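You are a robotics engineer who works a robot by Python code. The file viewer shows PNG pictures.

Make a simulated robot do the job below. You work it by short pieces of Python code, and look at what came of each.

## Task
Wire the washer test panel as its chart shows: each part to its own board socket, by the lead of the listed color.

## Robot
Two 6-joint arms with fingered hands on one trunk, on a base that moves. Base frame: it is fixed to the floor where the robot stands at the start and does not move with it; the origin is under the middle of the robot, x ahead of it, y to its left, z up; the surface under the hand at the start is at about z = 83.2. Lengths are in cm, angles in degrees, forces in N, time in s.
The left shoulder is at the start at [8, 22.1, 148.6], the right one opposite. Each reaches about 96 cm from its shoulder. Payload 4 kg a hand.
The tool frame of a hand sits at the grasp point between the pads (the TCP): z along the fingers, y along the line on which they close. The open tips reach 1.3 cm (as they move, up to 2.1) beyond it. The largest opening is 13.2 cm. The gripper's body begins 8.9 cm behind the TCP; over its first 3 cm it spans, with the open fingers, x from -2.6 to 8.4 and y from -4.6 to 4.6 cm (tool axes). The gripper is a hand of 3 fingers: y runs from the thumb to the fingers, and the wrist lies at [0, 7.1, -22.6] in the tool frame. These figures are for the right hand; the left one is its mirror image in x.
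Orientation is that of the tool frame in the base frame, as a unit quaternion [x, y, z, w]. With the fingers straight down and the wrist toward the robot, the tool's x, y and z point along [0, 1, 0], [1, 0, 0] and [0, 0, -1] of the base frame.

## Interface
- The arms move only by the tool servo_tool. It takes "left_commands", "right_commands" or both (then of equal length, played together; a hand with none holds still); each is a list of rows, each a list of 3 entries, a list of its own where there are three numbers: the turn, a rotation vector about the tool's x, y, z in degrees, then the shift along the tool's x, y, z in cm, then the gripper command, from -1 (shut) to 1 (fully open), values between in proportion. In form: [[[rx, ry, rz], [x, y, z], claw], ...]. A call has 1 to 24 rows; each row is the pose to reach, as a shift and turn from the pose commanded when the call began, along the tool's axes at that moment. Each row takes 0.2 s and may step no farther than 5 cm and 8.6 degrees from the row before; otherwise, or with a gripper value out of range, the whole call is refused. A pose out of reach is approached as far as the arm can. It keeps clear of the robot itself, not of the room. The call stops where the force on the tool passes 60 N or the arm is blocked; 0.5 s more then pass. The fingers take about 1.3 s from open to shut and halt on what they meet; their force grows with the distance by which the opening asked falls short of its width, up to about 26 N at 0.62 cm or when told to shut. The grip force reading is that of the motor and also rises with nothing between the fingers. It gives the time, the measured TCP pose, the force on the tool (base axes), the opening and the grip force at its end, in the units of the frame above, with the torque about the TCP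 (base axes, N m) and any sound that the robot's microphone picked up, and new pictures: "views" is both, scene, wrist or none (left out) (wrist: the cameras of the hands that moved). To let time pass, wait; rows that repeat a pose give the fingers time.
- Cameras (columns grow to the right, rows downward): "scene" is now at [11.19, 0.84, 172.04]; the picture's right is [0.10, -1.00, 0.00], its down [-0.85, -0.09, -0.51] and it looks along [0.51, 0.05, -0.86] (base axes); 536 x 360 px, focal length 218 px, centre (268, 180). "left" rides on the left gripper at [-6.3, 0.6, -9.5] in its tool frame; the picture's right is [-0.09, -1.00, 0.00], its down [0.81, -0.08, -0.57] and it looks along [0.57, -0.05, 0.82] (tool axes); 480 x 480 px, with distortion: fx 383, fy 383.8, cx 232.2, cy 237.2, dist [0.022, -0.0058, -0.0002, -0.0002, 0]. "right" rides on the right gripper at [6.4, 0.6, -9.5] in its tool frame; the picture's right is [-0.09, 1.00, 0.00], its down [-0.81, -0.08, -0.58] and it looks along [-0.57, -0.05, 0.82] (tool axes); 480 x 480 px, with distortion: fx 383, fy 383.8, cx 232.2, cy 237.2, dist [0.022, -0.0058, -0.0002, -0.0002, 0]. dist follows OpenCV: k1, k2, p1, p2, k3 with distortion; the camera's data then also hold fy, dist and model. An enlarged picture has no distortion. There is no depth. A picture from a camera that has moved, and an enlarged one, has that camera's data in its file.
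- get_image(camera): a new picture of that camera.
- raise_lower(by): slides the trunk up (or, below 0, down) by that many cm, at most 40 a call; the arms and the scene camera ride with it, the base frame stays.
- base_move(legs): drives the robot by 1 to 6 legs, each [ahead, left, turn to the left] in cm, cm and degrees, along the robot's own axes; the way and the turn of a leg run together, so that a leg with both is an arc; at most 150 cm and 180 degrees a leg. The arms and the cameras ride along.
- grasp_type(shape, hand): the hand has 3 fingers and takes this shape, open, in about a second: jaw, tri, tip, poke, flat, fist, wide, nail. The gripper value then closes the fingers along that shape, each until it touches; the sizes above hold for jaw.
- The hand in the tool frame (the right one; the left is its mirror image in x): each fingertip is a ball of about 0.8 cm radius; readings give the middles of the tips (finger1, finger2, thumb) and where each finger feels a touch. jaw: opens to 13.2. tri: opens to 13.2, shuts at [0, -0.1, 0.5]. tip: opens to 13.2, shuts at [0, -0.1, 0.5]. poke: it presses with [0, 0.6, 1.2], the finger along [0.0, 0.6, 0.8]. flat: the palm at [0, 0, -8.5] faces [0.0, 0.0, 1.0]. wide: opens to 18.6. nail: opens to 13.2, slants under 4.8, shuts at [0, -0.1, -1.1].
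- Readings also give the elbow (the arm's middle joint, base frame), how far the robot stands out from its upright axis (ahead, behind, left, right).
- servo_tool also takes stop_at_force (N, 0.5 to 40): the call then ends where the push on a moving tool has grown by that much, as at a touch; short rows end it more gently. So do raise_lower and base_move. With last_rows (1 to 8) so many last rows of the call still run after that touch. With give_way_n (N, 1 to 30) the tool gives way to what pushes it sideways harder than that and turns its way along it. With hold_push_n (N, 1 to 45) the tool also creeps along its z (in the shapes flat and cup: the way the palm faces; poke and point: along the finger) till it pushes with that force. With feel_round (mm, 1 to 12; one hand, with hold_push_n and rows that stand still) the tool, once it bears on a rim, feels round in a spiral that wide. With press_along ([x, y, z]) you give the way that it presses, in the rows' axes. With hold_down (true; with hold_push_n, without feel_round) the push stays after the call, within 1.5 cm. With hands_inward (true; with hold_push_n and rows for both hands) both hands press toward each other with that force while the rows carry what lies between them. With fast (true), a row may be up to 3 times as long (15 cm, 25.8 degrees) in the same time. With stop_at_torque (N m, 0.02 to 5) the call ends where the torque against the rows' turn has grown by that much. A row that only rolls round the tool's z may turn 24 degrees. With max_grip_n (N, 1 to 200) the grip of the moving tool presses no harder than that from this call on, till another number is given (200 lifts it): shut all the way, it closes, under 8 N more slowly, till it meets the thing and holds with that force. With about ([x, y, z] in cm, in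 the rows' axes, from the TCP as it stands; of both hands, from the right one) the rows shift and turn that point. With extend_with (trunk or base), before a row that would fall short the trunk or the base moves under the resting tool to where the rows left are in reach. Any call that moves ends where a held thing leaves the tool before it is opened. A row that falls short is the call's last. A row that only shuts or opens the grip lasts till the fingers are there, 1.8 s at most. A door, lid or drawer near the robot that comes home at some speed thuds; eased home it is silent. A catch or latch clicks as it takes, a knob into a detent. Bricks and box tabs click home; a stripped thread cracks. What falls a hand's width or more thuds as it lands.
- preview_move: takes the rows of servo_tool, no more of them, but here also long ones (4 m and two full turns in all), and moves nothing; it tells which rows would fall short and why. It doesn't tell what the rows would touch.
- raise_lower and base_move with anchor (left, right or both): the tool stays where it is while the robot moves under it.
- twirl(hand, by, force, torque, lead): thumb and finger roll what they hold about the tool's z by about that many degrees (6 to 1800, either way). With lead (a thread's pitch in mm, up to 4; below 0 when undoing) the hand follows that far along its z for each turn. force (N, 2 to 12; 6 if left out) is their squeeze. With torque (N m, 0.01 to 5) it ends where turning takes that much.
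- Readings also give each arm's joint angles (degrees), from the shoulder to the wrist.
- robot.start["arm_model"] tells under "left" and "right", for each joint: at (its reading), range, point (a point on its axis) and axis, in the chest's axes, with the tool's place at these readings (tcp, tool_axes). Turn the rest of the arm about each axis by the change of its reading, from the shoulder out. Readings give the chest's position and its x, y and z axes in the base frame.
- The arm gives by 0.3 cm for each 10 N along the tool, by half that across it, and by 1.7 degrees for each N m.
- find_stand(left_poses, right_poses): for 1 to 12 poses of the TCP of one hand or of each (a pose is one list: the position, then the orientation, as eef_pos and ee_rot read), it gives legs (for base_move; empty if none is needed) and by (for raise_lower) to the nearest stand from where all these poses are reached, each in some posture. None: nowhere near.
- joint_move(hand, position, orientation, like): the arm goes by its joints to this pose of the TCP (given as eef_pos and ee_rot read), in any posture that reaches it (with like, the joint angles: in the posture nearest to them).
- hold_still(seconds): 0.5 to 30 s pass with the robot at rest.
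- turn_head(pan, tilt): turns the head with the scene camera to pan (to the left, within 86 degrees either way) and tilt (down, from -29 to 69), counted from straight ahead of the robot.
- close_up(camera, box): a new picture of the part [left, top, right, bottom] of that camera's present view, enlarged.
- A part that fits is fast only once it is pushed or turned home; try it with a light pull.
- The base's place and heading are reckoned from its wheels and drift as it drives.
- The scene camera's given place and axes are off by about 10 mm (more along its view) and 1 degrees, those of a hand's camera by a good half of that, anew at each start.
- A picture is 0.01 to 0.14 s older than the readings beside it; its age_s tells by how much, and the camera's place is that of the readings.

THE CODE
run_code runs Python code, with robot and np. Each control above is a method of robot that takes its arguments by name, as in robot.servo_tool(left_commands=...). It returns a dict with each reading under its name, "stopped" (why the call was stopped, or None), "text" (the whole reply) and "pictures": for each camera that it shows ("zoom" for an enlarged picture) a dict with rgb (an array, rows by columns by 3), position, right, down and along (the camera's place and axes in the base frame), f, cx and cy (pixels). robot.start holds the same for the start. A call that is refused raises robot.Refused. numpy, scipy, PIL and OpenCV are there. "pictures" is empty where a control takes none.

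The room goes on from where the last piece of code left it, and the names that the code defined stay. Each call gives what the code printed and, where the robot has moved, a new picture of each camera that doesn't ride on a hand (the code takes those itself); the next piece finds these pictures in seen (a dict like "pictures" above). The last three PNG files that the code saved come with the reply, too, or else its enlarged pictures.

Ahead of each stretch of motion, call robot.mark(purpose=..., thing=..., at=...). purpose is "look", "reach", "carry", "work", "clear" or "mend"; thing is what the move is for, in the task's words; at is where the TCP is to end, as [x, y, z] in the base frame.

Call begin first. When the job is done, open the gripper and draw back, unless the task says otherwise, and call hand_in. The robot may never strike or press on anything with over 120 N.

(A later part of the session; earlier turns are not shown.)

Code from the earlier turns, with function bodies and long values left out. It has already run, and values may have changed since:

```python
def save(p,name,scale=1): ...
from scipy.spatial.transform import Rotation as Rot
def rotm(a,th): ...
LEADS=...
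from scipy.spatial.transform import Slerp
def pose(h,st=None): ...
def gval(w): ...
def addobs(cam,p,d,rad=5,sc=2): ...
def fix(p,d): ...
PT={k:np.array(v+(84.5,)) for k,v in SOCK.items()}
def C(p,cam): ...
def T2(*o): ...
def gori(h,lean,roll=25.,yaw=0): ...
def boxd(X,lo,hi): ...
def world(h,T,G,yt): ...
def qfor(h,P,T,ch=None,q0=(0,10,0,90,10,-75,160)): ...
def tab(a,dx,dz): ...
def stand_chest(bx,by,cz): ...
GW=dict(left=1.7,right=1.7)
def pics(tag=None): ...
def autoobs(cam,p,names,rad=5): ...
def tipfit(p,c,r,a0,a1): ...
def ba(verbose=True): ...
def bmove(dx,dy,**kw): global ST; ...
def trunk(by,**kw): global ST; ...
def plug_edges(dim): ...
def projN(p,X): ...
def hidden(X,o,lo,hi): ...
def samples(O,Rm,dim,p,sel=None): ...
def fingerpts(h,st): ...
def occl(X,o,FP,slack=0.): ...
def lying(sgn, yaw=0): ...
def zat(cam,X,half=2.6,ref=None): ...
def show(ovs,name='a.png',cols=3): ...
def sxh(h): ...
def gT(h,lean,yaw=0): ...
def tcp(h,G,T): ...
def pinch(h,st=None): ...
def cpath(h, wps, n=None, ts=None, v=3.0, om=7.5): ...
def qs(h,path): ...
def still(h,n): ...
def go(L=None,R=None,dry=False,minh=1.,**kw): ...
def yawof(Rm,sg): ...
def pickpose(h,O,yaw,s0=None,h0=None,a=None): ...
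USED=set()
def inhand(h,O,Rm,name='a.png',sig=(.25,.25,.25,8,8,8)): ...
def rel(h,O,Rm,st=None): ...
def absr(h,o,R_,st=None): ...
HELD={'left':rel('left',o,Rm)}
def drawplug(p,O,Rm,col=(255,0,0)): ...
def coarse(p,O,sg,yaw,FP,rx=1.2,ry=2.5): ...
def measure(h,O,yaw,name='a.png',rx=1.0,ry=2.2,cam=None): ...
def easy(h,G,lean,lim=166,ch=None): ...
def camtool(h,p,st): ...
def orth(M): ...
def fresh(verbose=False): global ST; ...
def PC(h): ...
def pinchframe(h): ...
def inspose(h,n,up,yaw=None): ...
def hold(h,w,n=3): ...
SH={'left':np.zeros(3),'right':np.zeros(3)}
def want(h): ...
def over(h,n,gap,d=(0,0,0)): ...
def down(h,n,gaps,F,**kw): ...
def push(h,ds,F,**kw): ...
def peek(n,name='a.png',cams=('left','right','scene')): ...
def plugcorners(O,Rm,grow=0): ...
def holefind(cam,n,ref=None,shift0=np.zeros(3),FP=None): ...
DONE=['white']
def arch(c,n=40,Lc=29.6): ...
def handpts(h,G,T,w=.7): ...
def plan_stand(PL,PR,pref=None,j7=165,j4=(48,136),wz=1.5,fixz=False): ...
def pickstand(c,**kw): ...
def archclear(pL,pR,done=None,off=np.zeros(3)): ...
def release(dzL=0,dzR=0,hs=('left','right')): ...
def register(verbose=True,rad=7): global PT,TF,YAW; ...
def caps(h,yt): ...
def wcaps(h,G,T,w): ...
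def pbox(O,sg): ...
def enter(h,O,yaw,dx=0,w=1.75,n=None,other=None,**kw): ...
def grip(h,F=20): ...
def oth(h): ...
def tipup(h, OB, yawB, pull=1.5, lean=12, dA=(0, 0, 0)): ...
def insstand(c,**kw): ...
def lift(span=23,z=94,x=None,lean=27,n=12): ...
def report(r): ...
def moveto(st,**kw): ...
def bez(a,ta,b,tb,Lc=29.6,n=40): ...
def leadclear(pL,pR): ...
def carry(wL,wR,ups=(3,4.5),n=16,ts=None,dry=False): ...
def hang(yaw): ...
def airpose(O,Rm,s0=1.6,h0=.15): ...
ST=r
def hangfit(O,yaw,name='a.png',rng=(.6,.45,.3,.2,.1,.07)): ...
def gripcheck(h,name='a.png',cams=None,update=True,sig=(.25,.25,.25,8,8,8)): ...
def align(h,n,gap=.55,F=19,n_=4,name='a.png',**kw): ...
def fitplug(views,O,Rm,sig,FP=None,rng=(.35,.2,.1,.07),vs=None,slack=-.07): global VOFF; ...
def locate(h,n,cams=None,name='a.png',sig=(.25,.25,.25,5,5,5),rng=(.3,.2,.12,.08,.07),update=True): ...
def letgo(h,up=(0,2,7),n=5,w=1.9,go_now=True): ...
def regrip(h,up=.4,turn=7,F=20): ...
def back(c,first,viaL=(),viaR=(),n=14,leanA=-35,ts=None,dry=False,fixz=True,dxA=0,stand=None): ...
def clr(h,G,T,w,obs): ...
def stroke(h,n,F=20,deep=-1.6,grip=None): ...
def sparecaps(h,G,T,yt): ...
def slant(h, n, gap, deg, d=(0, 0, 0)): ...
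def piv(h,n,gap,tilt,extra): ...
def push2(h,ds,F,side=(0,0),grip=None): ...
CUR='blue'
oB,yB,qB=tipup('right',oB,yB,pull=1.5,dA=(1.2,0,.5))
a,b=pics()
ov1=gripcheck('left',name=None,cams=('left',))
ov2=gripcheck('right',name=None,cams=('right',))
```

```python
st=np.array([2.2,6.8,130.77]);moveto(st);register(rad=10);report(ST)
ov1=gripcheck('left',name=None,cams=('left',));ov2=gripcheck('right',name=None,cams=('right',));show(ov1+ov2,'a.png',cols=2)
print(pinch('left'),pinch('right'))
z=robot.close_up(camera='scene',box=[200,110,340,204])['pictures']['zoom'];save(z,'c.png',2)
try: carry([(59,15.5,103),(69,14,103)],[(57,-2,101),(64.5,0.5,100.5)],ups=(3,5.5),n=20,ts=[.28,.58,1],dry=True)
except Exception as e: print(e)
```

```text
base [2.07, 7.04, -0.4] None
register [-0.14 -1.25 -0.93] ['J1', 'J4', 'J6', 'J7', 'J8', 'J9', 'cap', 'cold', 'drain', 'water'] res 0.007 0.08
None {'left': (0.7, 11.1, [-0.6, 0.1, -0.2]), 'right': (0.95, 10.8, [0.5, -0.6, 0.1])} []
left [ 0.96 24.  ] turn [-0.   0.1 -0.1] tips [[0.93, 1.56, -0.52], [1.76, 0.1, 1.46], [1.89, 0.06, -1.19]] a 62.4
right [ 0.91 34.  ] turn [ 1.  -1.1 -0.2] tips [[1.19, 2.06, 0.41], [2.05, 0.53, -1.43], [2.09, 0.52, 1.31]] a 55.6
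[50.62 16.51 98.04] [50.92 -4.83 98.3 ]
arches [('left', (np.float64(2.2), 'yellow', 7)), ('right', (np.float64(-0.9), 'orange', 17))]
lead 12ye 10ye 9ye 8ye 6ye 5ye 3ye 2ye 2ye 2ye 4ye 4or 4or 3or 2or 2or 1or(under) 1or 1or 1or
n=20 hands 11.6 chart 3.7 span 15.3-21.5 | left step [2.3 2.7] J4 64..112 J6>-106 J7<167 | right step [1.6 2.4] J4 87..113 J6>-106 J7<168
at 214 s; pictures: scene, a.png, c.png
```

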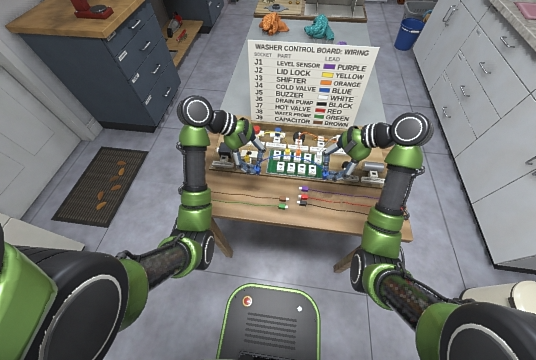

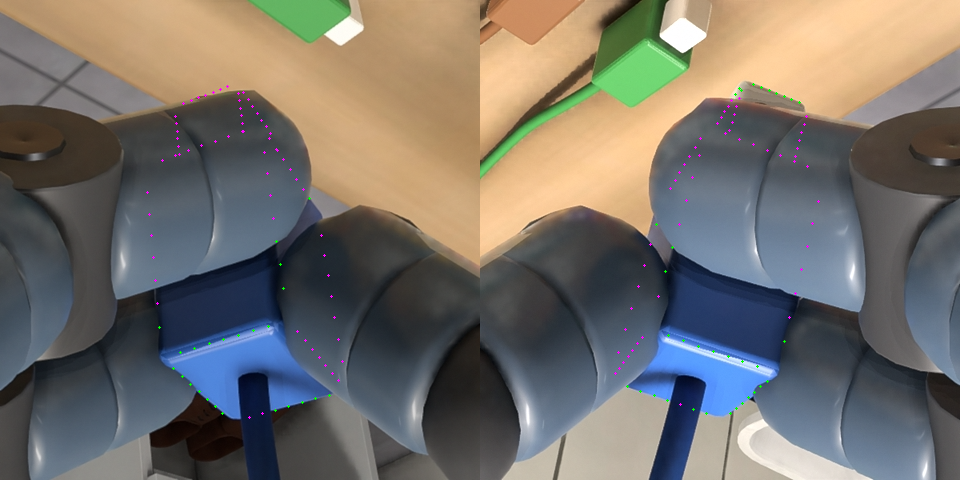

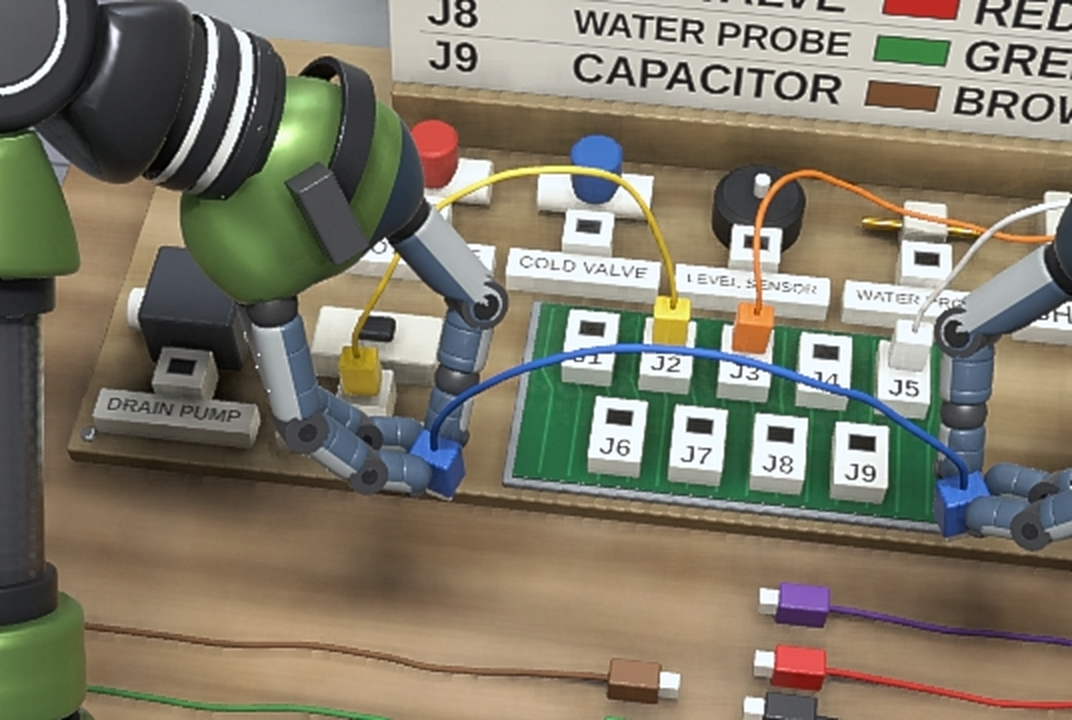

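```python
def carry(wL,wR,ups=(3,4.5),n=16,ts=None,dry=False,sl=(0,0),dd=((0,0,0),(0,0,0))):
    a,b=LEADS[CUR];P={}
    for h,W,nn,up,sg,s_,d_ in(('left',wL,a,ups[0],1,sl[0],dd[0]),('right',wR,b,ups[1],-1,sl[1],dd[1])):
        G,T=inspose(h,nn,up);T=rotm([1,0,0],np.radians(sg*s_))@T   # s_>0: more upright
        P[h]=cpath(h,[(np.array(g,float),easy(h,np.array(g,float),sg*(32-s_))[0],GW[h]) for g in W]+[(G+[.35,0,0]+np.array(d_),T,GW[h])],n=n,ts=ts)
    archclear(P['left'],P['right']);leadclear(P['left'],P['right'])
    r=go(P['left'],P['right'],dry=dry,quiet=True)
    if not dry: fresh();report(r)
carry([(59,15.5,103),(69.5,14,103)],[(57,-2,101),(64.5,0.3,100.5)],ups=(3,6),n=20,ts=[.28,.58,1],sl=(6,9),dd=((0,0,0),(0,.5,0)))
o,R_,q=locate('left','cold')
a,b=pics(); show([np.asarray(a['rgb']).astype('uint8'),np.asarray(b['rgb']).astype('uint8')],'c.png')
```

```text
arches [('left', (np.float64(2.4), 'yellow', 7)), ('right', (np.float64(-0.6), 'orange', 17))]
lead 12ye 10ye 9ye 8ye 6ye 5ye 3ye 2ye 2ye 3ye 4ye 4or 4or 3or 2or 2or 2or(under) 1or 1or 1or(under)
n=20 hands 11.5 chart 4.0 span 15.6-21.4 | left step [2.3 2.7] J4 66..114 J6>-107 J7<167 | right step [1.6 2.1] J4 90..115 J6>-107 J7<170 
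None {'left': (0.71, 11.3, [-0.7, 0.0, -0.9]), 'right': (0.73, 10.8, [-0.2, 0.2, 0.6])} []
left:cold [-0.41 -0.19  0.14] 0.91 right:level [-0.4  -0.01  0.12] 0.94 scene:cold [-0.02 -0.01 -0.02] 0.83
left cold tip - hole [ 0.01 -0.04  1.97] tilt [-3.1 -2.4  3.3] vs expected [ 0.06 -0.11 -0.02] [  0.83 169.  ] voff [ 0.   -0.   -0.    0.04 -0.   -0.  ]
at 219 s; pictures: scene, a.png, c.png
```

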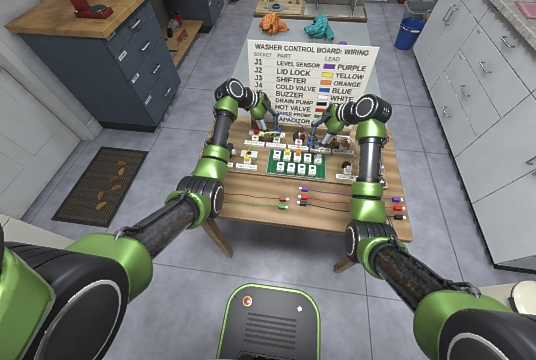

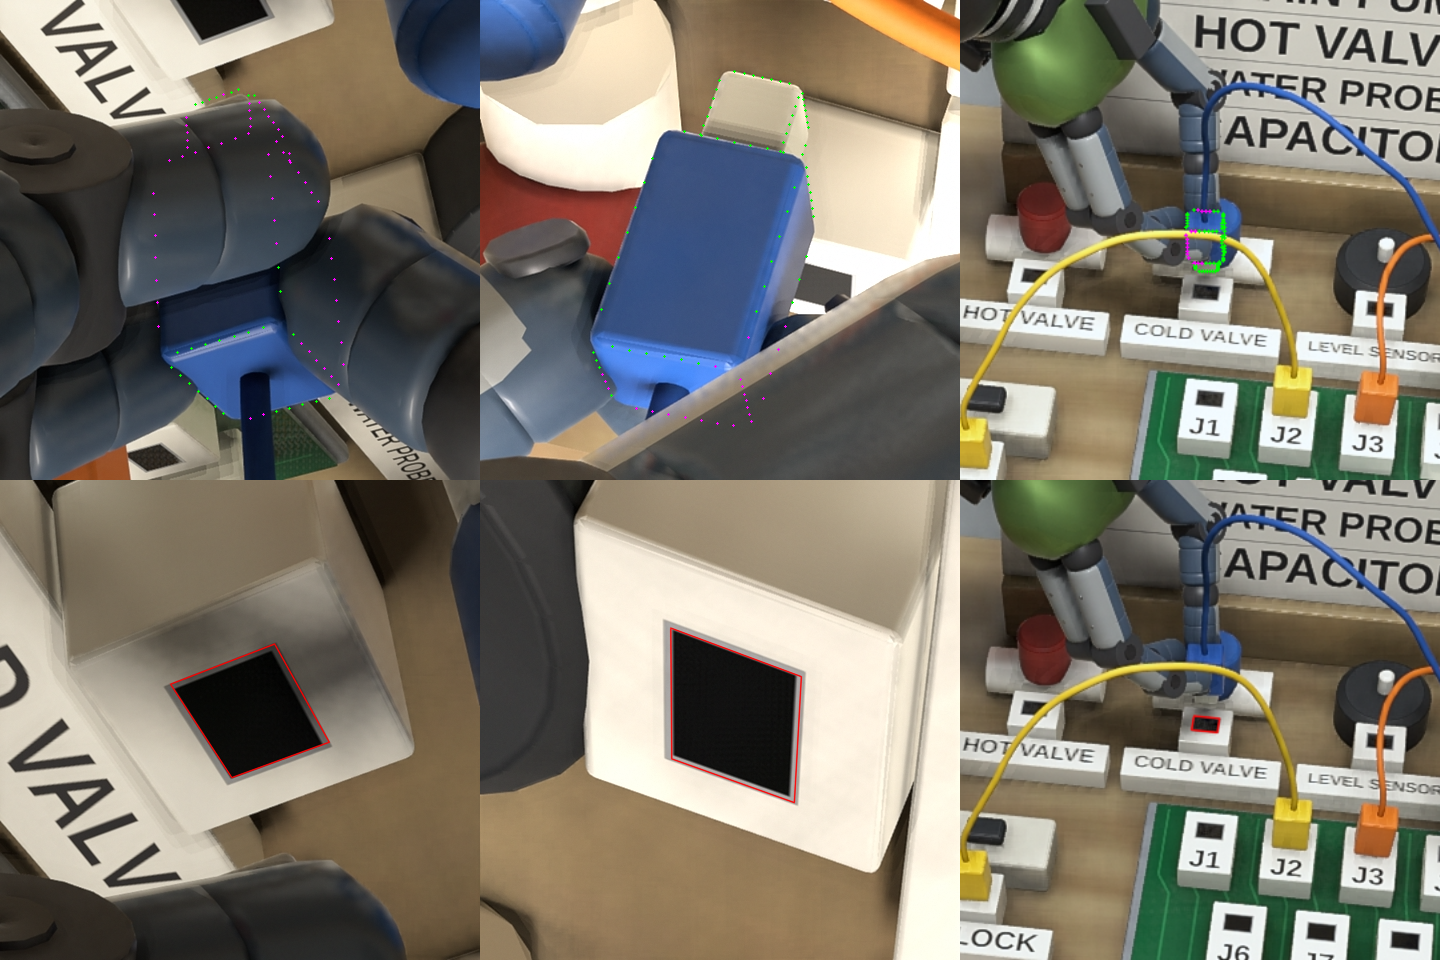

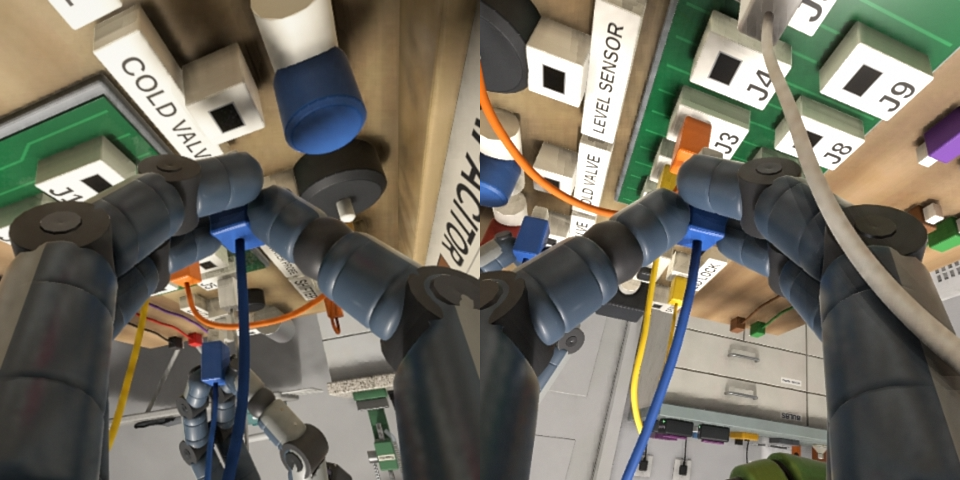

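```python
o,R_,q=align('left','cold',gap=.5,F=17)
print([l for l in ST['text'].split('\n') if l.startswith('left_touch')])
```

```text
None {'left': (0.7, 16.5, [0.1, -0.5, -0.4]), 'right': (0.73, 11.3, [0.2, 0.7, -0.5])} []
left:cold [-0.32 -0.17  0.07] 0.93 right:level [-0.4  -0.01  0.13] 0.94 scene:J1 [-0.    0.02 -0.  ] 0.88
left cold tip - hole [ 0.04 -0.09  0.6 ] tilt [-0.3 -0.1  0.4] vs expected [-0.03 -0.02  0.01] [  0.77 169.  ] voff [-0.   -0.01  0.01  0.05  0.   -0.01]
['left_touch: [-, [0.91, 0.93, 0.42], [0.21, -0.32, 0.22]]']
at 221 s; pictures: scene, a.png
```

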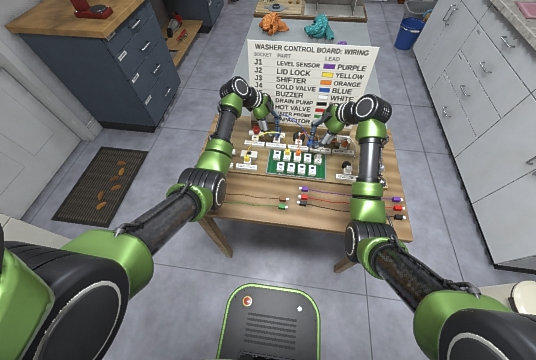

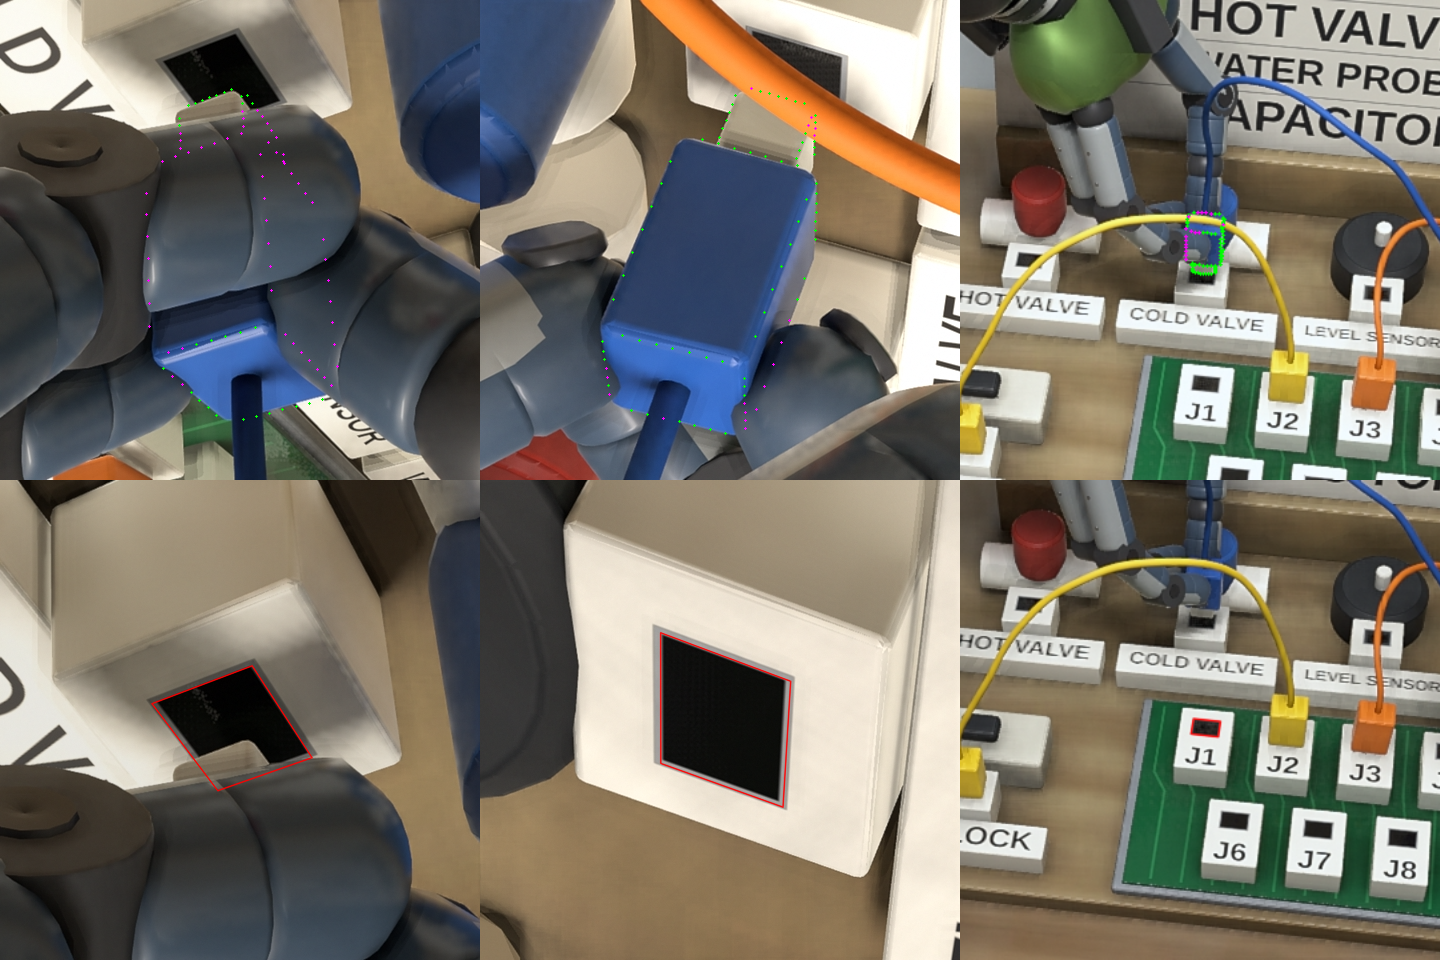

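```python
ok=stroke('left','cold',F=18,deep=-1.9,grip=20);print(ok);peek('cold')
```

```text
n=9 hands 12.9 chart 2.1 span 16.4-17.2 | left step [0.4 0.5] J4 55..58 J6>-70 J7<157 
stopped in row 9 (left hand): the force on the tool changed by as much as was asked; the commanded pose now lies on the row's line, as far along as the tool got {'left': (0.7, 20.2, [-2.7, 0.9, 4.9]), 'right': (0.66, 10.9, [0.2, -0.2, -0.1])} []
shoulder over socket (by the hand) [ 0.16 -0.13  0.33] ['left_touch: [-, [0.88, 1.2, 0.48], [0.04, -0.21, 0.22]]']
False
at 223 s; pictures: scene, a.png
```

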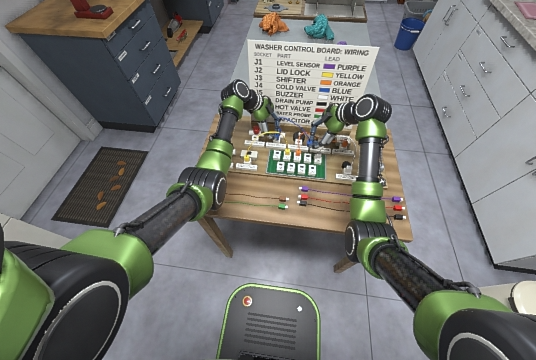

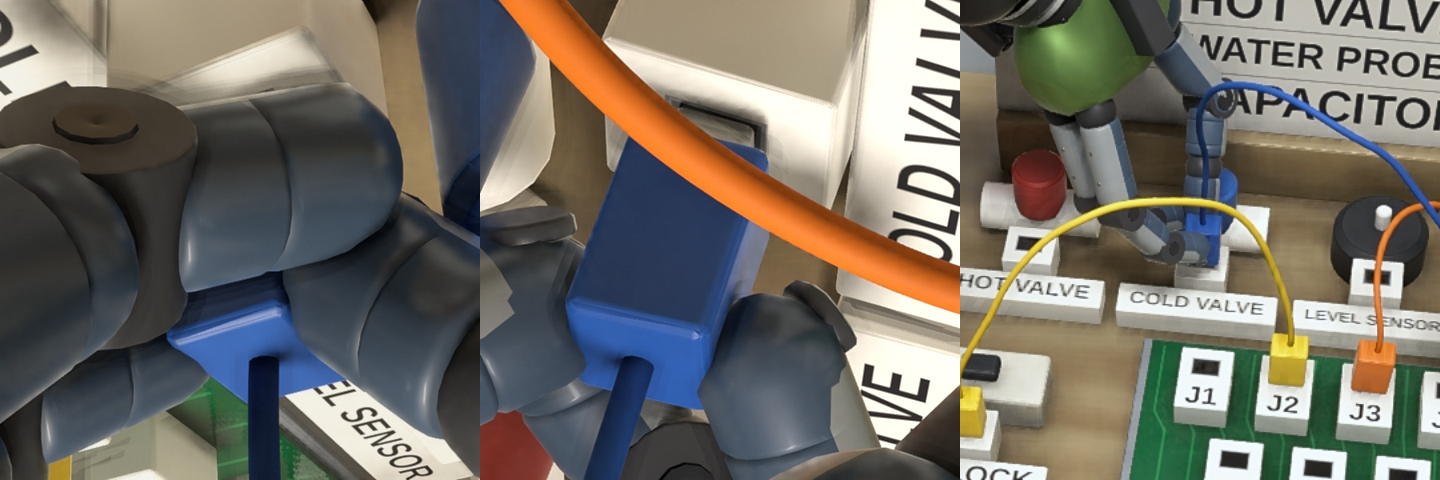

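```python
o,R_,q=locate('left','cold',update=True)
O,Rm=absr('left',*HELD['left']);P,T=pose('left');print('tips',[(Rm.T@(P+T@np.array(t)-O)).round(2).tolist() for t in ST['left_fingertips']],ST['left_fingertips'],ST['left_ft_torque'])
show([np.asarray(zat(c,PT['cold']+[2.2,0,1.5],half=2.6)['rgb']).astype('uint8') for c in('left','right','scene')],'b.png')
```

```text
left: no hole right:level [-0.4  -0.01  0.13] 0.94 scene:J1 [0.   0.02 0.  ] 0.87
left cold tip - hole [ 0.22 -0.15 -0.44] tilt [-2.5 -1.8  2.3] vs expected [0.03 0.02 0.14] [  0.7 152. ] voff [-0.04  0.    0.23 -0.02 -0.   -0.01]
tips [[1.26, 1.48, -1.12], [1.73, 0.15, 1.47], [1.71, 0.24, -1.02]] [[-1.21, 0.11, 0.05], [1.29, 1.57, 0.62], [-0.03, -0.49, 0.13]] [-0.04, 0.06, -0.02]
at 223 s; pictures: a.png, b.png
```

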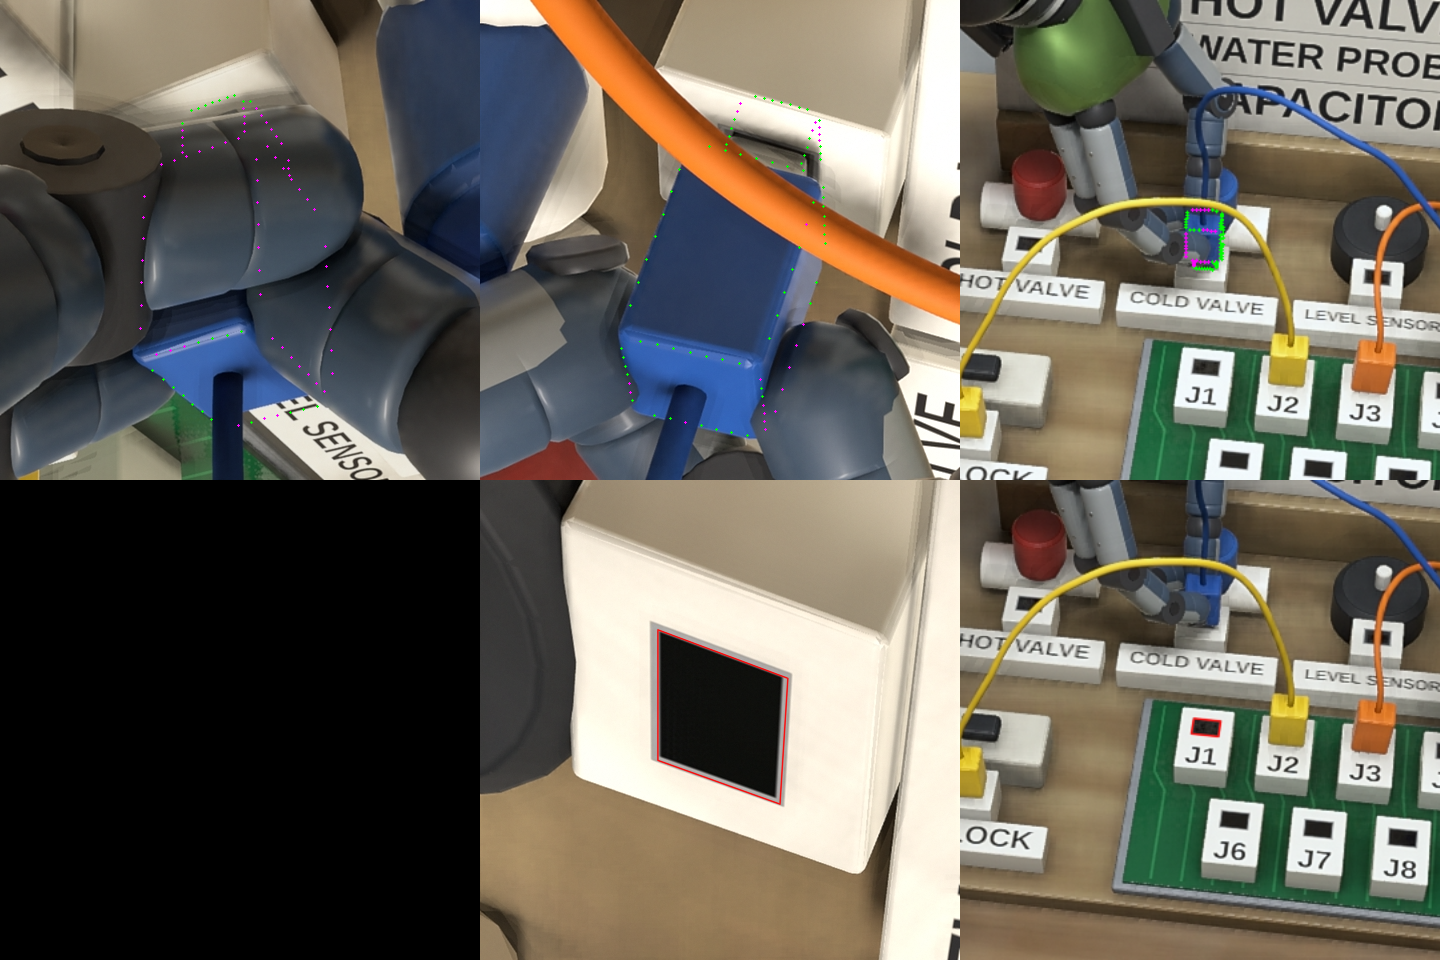

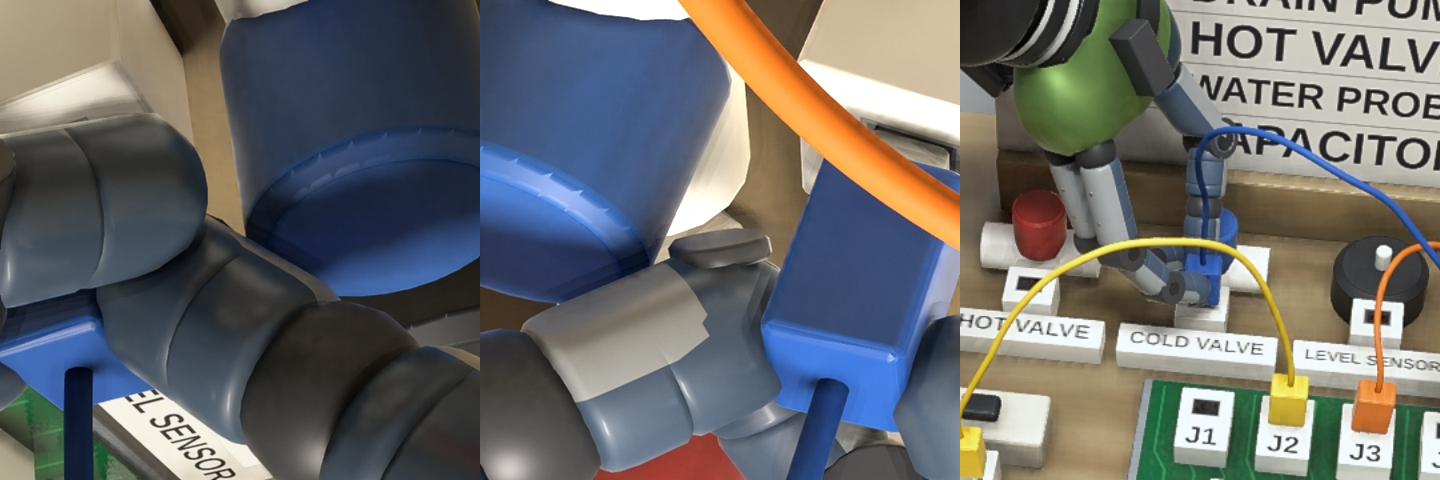

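```python
print(PC('left'),pinch('left')+SH['left']-PT['cold'])
def presstop(h,n,out=.45,F=20,turn=0,h0=.1,purpose='work'):
    sg=1 if h=='left' else -1;P,T=pose(h);Fv=np.array(ST[h+'_contact_force']);c=Fv*[.03,.03,.058];g=P+T@PC(h)
    T2_=rotm([1,0,0],np.radians(sg*turn))@T;B=PT[n]-SH[h]+[0,sg*h0,0];top=out+3.1
    robot.mark(purpose=purpose,thing=f'{CUR} plug into {n}',at=tcp(h,B+[0,0,3.05],T2_).tolist())
    Tm=Slerp([0,1],Rot.from_matrix([T,T2_]))(.5).as_matrix();e=B+[0,0,top+.4]
    p=[(P+c,T,gval(1.45)),(P+c+[0,0,.1],T,gval(1.45)),(tcp(h,(g+e)/2,Tm)+c,Tm,gval(1.45)),(tcp(h,e,T2_)+c,T2_,gval(1.2)),(tcp(h,e,T2_)+c,T2_,gval(.2))]
    r=go(**{h[0].upper():p},quiet=True,max_grip_n=20);fresh();report(r);HELD.pop(h,None)
    print('pinch over socket',pinch(h)+SH[h]-PT[n],r[h+'_fingertips'],[l for l in r['text'].split('\n') if l.startswith(h+'_touch')])
def pressdown(h,n,F=20,h0=.1,to=2.3):
    sg=1 if h=='left' else -1;P,T=pose(h);g=pinch(h);B=PT[n]-SH[h]+[0,sg*h0,0];z0=g[2]-B[2]
    zs=np.linspace(z0,to,int(np.ceil((z0-to)/.3))+1)[1:]
    r=go(**{h[0].upper():[(tcp(h,B+[0,0,z],T),T,gval(.2)) for z in zs]},quiet=True,stop_at_force=F);fresh();report(r)
    print('pinch over socket',pinch(h)+SH[h]-PT[n],r[h+'_fingertips'],[l for l in r['text'].split('\n') if l.startswith(h+'_touch')]);ok='snap' in r['text']
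    if ok: USED.add(n)
    return ok
presstop('left','cold',out=.45)
show([np.asarray(zat(c,PT['cold']+[0,0,2],half=3)['rgb']).astype('uint8') for c in('left','right','scene')],'b.png')
```

```text
[0.6 0.1 0.4] [ 0.29 -0.06  2.18]
None {'left': (0.0, 17.2, [-0.7, 0.2, -0.3]), 'right': (0.67, 10.8, [-0.4, 0.4, 0.9])} []
pinch over socket [-0.    0.09  4.09] [[-1.2, 0.1, 0.51], [1.17, 0.27, 0.43], [-0.06, -0.16, 0.21]] []
at 226 s; pictures: scene, b.png
```

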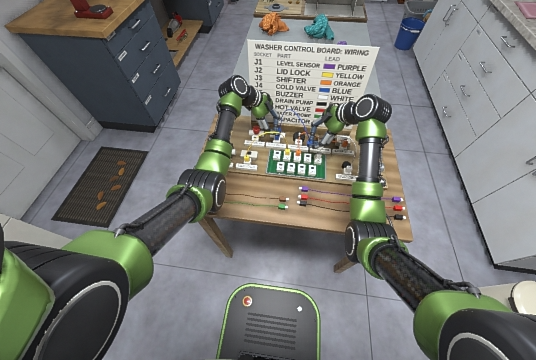

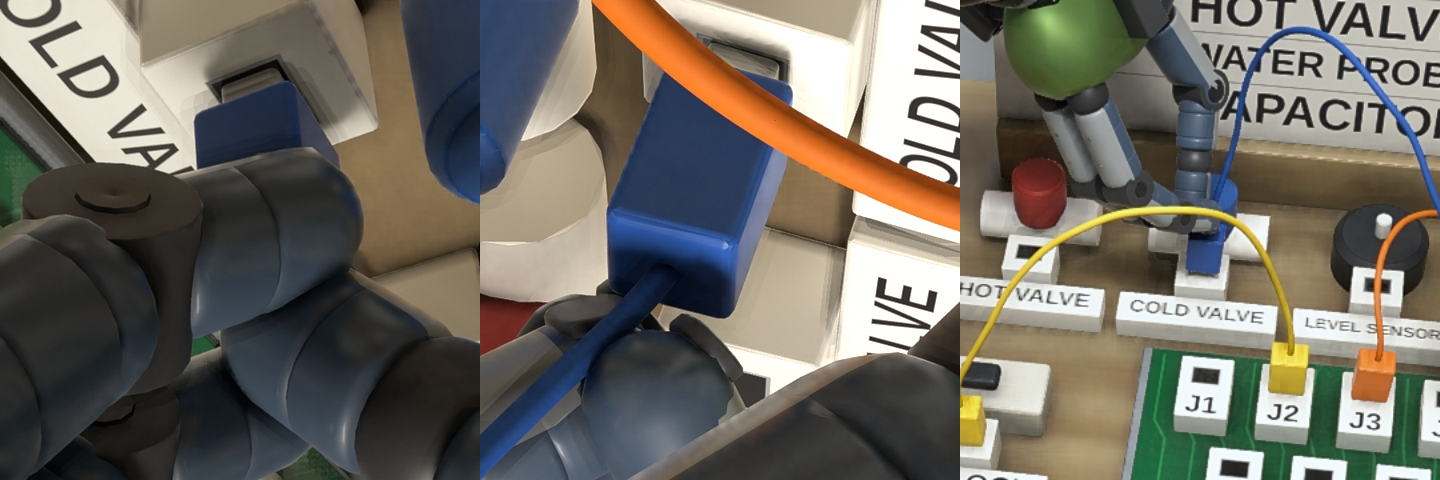

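```python
ok=pressdown('left','cold',F=22,h0=.25,to=2.45);print(ok)
show([np.asarray(zat(c,PT['cold']+[0,0,1.5],half=3)['rgb']).astype('uint8') for c in('left','right','scene')],'b.png')
```

```text
None {'left': (0.0, 19.8, [1.9, 3.1, 14.0]), 'right': (0.67, 11.4, [0.4, 0.0, 0.9])} ['heard: snap']
pinch over socket [0.05 0.59 3.35] [[-1.2, 0.1, 0.51], [1.24, 0.11, 0.48], [-0.01, -0.1, 0.26]] ['left_touch: [-, -, [-0.22, 0.0, 0.64]]']
True
at 228 s; pictures: scene, b.png
```

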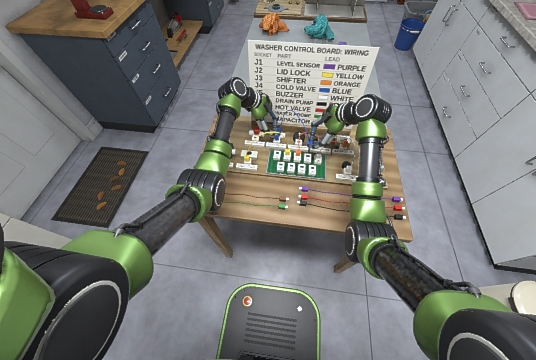

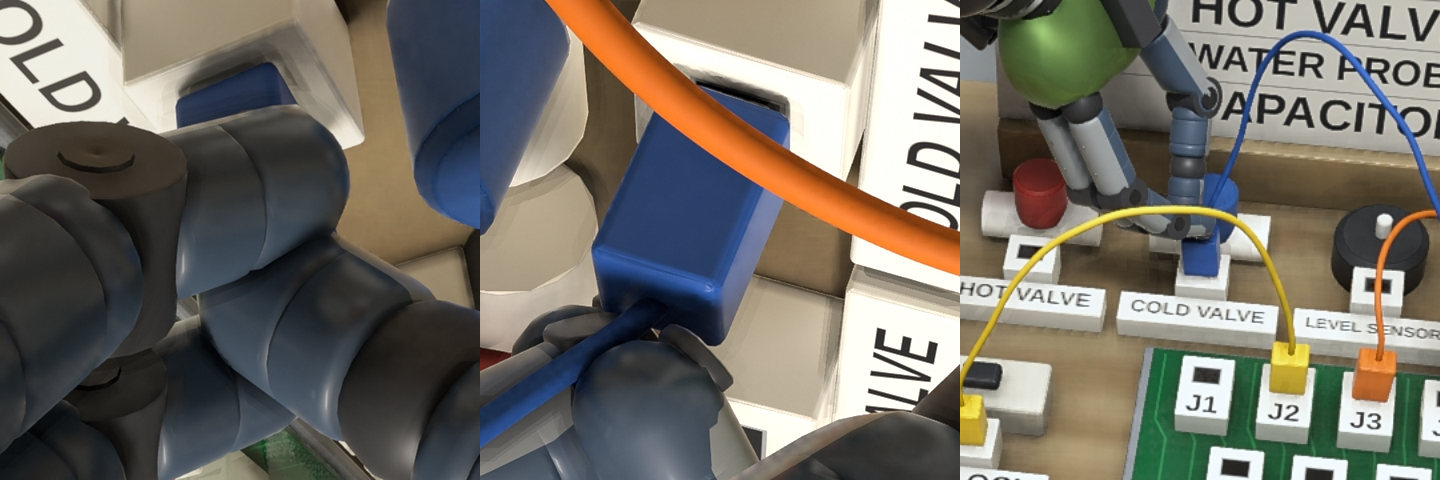

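```python
def liftoff(h,up=(0,2,6),n=6,w=1.9,lean=33,go_now=True):
    sg=1 if h=='left' else -1;P,T=pose(h);F=np.array(ST[h+'_contact_force']);c=F*[.03,.03,.06];g=P+T@PC(h)
    path=[(P+c+[0,0,.5],T,gval(.2))];e=g+np.array(up)*[1,sg,1];Te,y=easy(h,e,sg*lean);a=g+[0,0,.5];sl=Slerp([0,1],Rot.from_matrix([T,Te]))
    for i in range(1,n+1):
        s=i/n;Ti=sl(s*s).as_matrix();path.append((tcp(h,a+(e-a)*np.array([s*s,s,s]),Ti)+c,Ti,gval(min(w,.6+s*3))))
    if not go_now: return path
    robot.mark(purpose='clear',thing=f'{CUR} plug',at=tcp(h,e,Te).tolist())
    r=go(**{h[0].upper():path},quiet=True);fresh();report(r)
liftoff('left',up=(-.3,2,6))
show([np.asarray(zat(c,PT['cold']+[0,0,1.2],half=2.6)['rgb']).astype('uint8') for c in('left','right','scene')],'b.png')
gripcheck('right',name=None,cams=('right',))
o,R_,q=locate('right','J4')
```

```text
n=7 hands 13.2 chart 3.2 span 16.7-18.3 | left step [1.3 2.6] J4 60..71 J6>-75 J7<164 
None {'left': (1.86, 0.1, [-0.3, -0.2, 0.3]), 'right': (0.67, 10.7, [-0.4, -0.2, 0.2])} []
right [ 0.94 34.  ] turn [-2.6  7.7  1.9] tips [[1.3, 1.98, 0.62], [2.06, 0.48, -1.36], [1.92, 0.49, 1.22]] a 56.5
right:J4 [-0.32 -0.06  0.07] 0.94 left:J4 [-0.31 -0.13 -0.02] 0.83 scene:J4 [0.01 0.   0.  ] 0.89
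right J4 tip - hole [0.22 0.12 4.8 ] tilt [-6.6 -5.2 -4.8] vs expected [ 0.01 -0.06 -0.  ] [  0.89 163.  ] voff [-0.02  0.03  0.   -0.01  0.02  0.01]
at 229 s; pictures: scene, b.png, a.png
```

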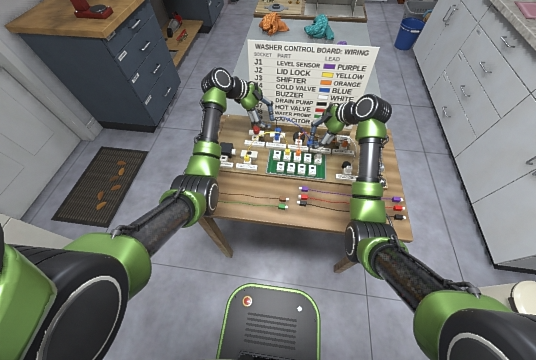

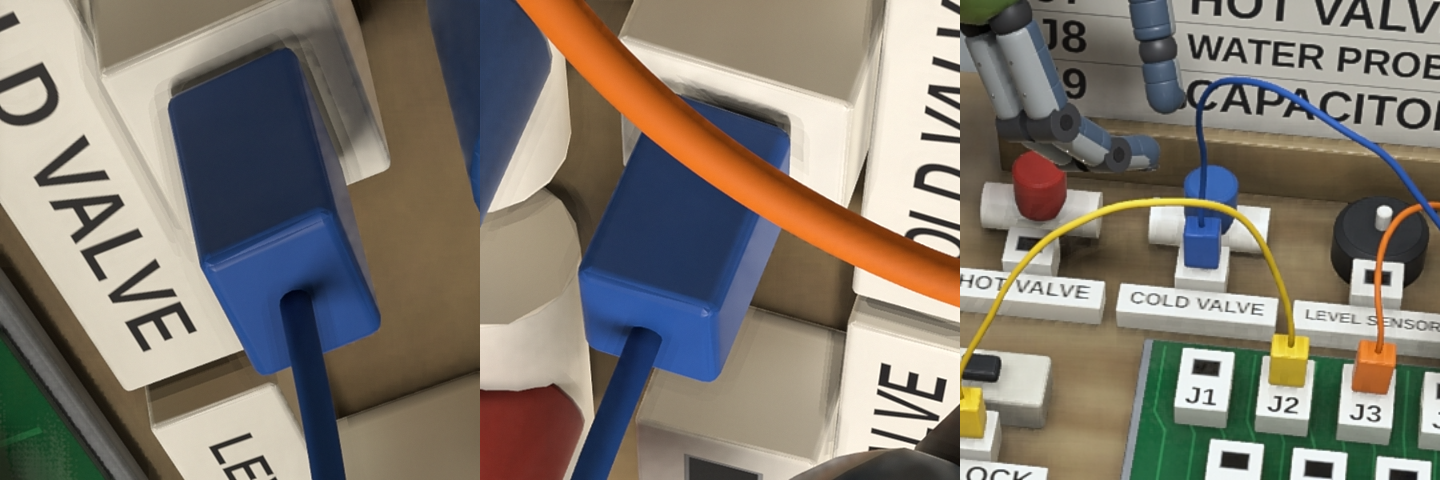

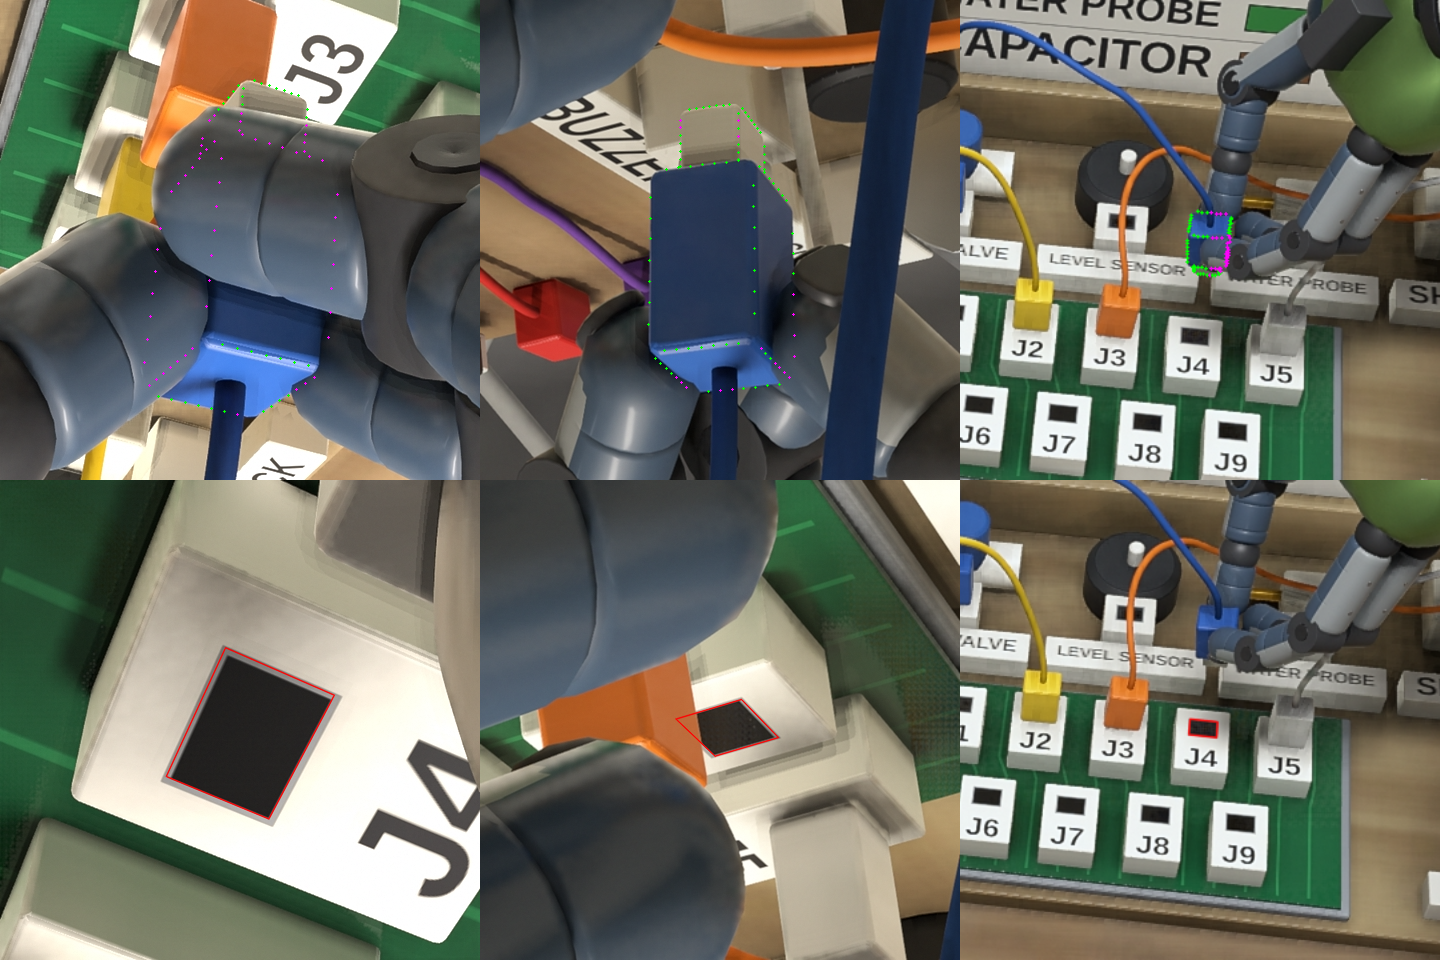

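```python
h='right';n='J4';pb=PT['J5']-SH[h];OB_=(pb+[-.7,-.9,0],pb+[.7,.9,2.4]);yt=ST['right_fingertips'][0][1];print(yt)
for s in [(.35,-10,0),(0,-10,0),(-.2,-11,0),(-.35,-13,0),(-.45,-12,-6),(-.5,-8,-14),(-.55,-4,-23),(-.65,0,-31),(-.9,0,-34)]:
    G,T=piv(h,n,*s);print(s,[round(boxd(sparecaps(h,G,T,y_),*OB_),2) for y_ in(yt,0)],round(np.degrees(np.arctan2(T[1,2],-T[2,2]))),round(qfor(h,tcp(h,G,T),T)[0][6]))
G,T=slant(h,n,.45,-10);robot.mark(purpose='carry',thing='blue plug to J4',at=tcp(h,G,T).tolist())
p=cpath(h,[(G,T,.2)],n=6);r=go(R=p,quiet=True);fresh();report(r)
o,R_,q=locate(h,n);print([l for l in ST['text'].split('\n') if l.startswith('right_touch')])
```

```text
0.37
(0.35, -10, 0) [np.float64(0.51), np.float64(0.65)] 22 165
(0, -10, 0) [np.float64(0.27), np.float64(0.41)] 22 165
(-0.2, -11, 0) [np.float64(0.21), np.float64(0.35)] 21 165
(-0.35, -13, 0) [np.float64(0.25), np.float64(0.39)] 19 165
(-0.45, -12, -6) [np.float64(0.31), np.float64(0.45)] 14 166
(-0.5, -8, -14) [np.float64(0.22), np.float64(0.37)] 10 166
(-0.55, -4, -23) [np.float64(0.13), np.float64(0.27)] 5 166
(-0.65, 0, -31) [np.float64(-0.03), np.float64(0.11)] 1 166
(-0.9, 0, -34) [np.float64(-0.06), np.float64(0.08)] -2 166
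None {'left': (1.86, 0.1, [-0.2, 0.1, 0.4]), 'right': (0.67, 10.7, [-0.3, -0.7, 0.1])} []
right:J9 [-0.34  0.02  0.15] 0.95 left:level [-0.31 -0.14  0.01] 0.94 scene:J8 [ 0.01 -0.02  0.01] 0.88
right J4 tip - hole [-0.01 -0.1   0.5 ] tilt [-9.7 -0.2 -0.6] vs expected [-0.05 -0.01  0.01] [  0.82 152.  ] voff [-0.08  0.02 -0.    0.01  0.    0.01]
['right_touch: [[0.76, 0.11, 1.12], [-0.96, 0.91, 0.53], [-0.27, -0.44, 0.38]]']
at 231 s; pictures: scene, a.png
```

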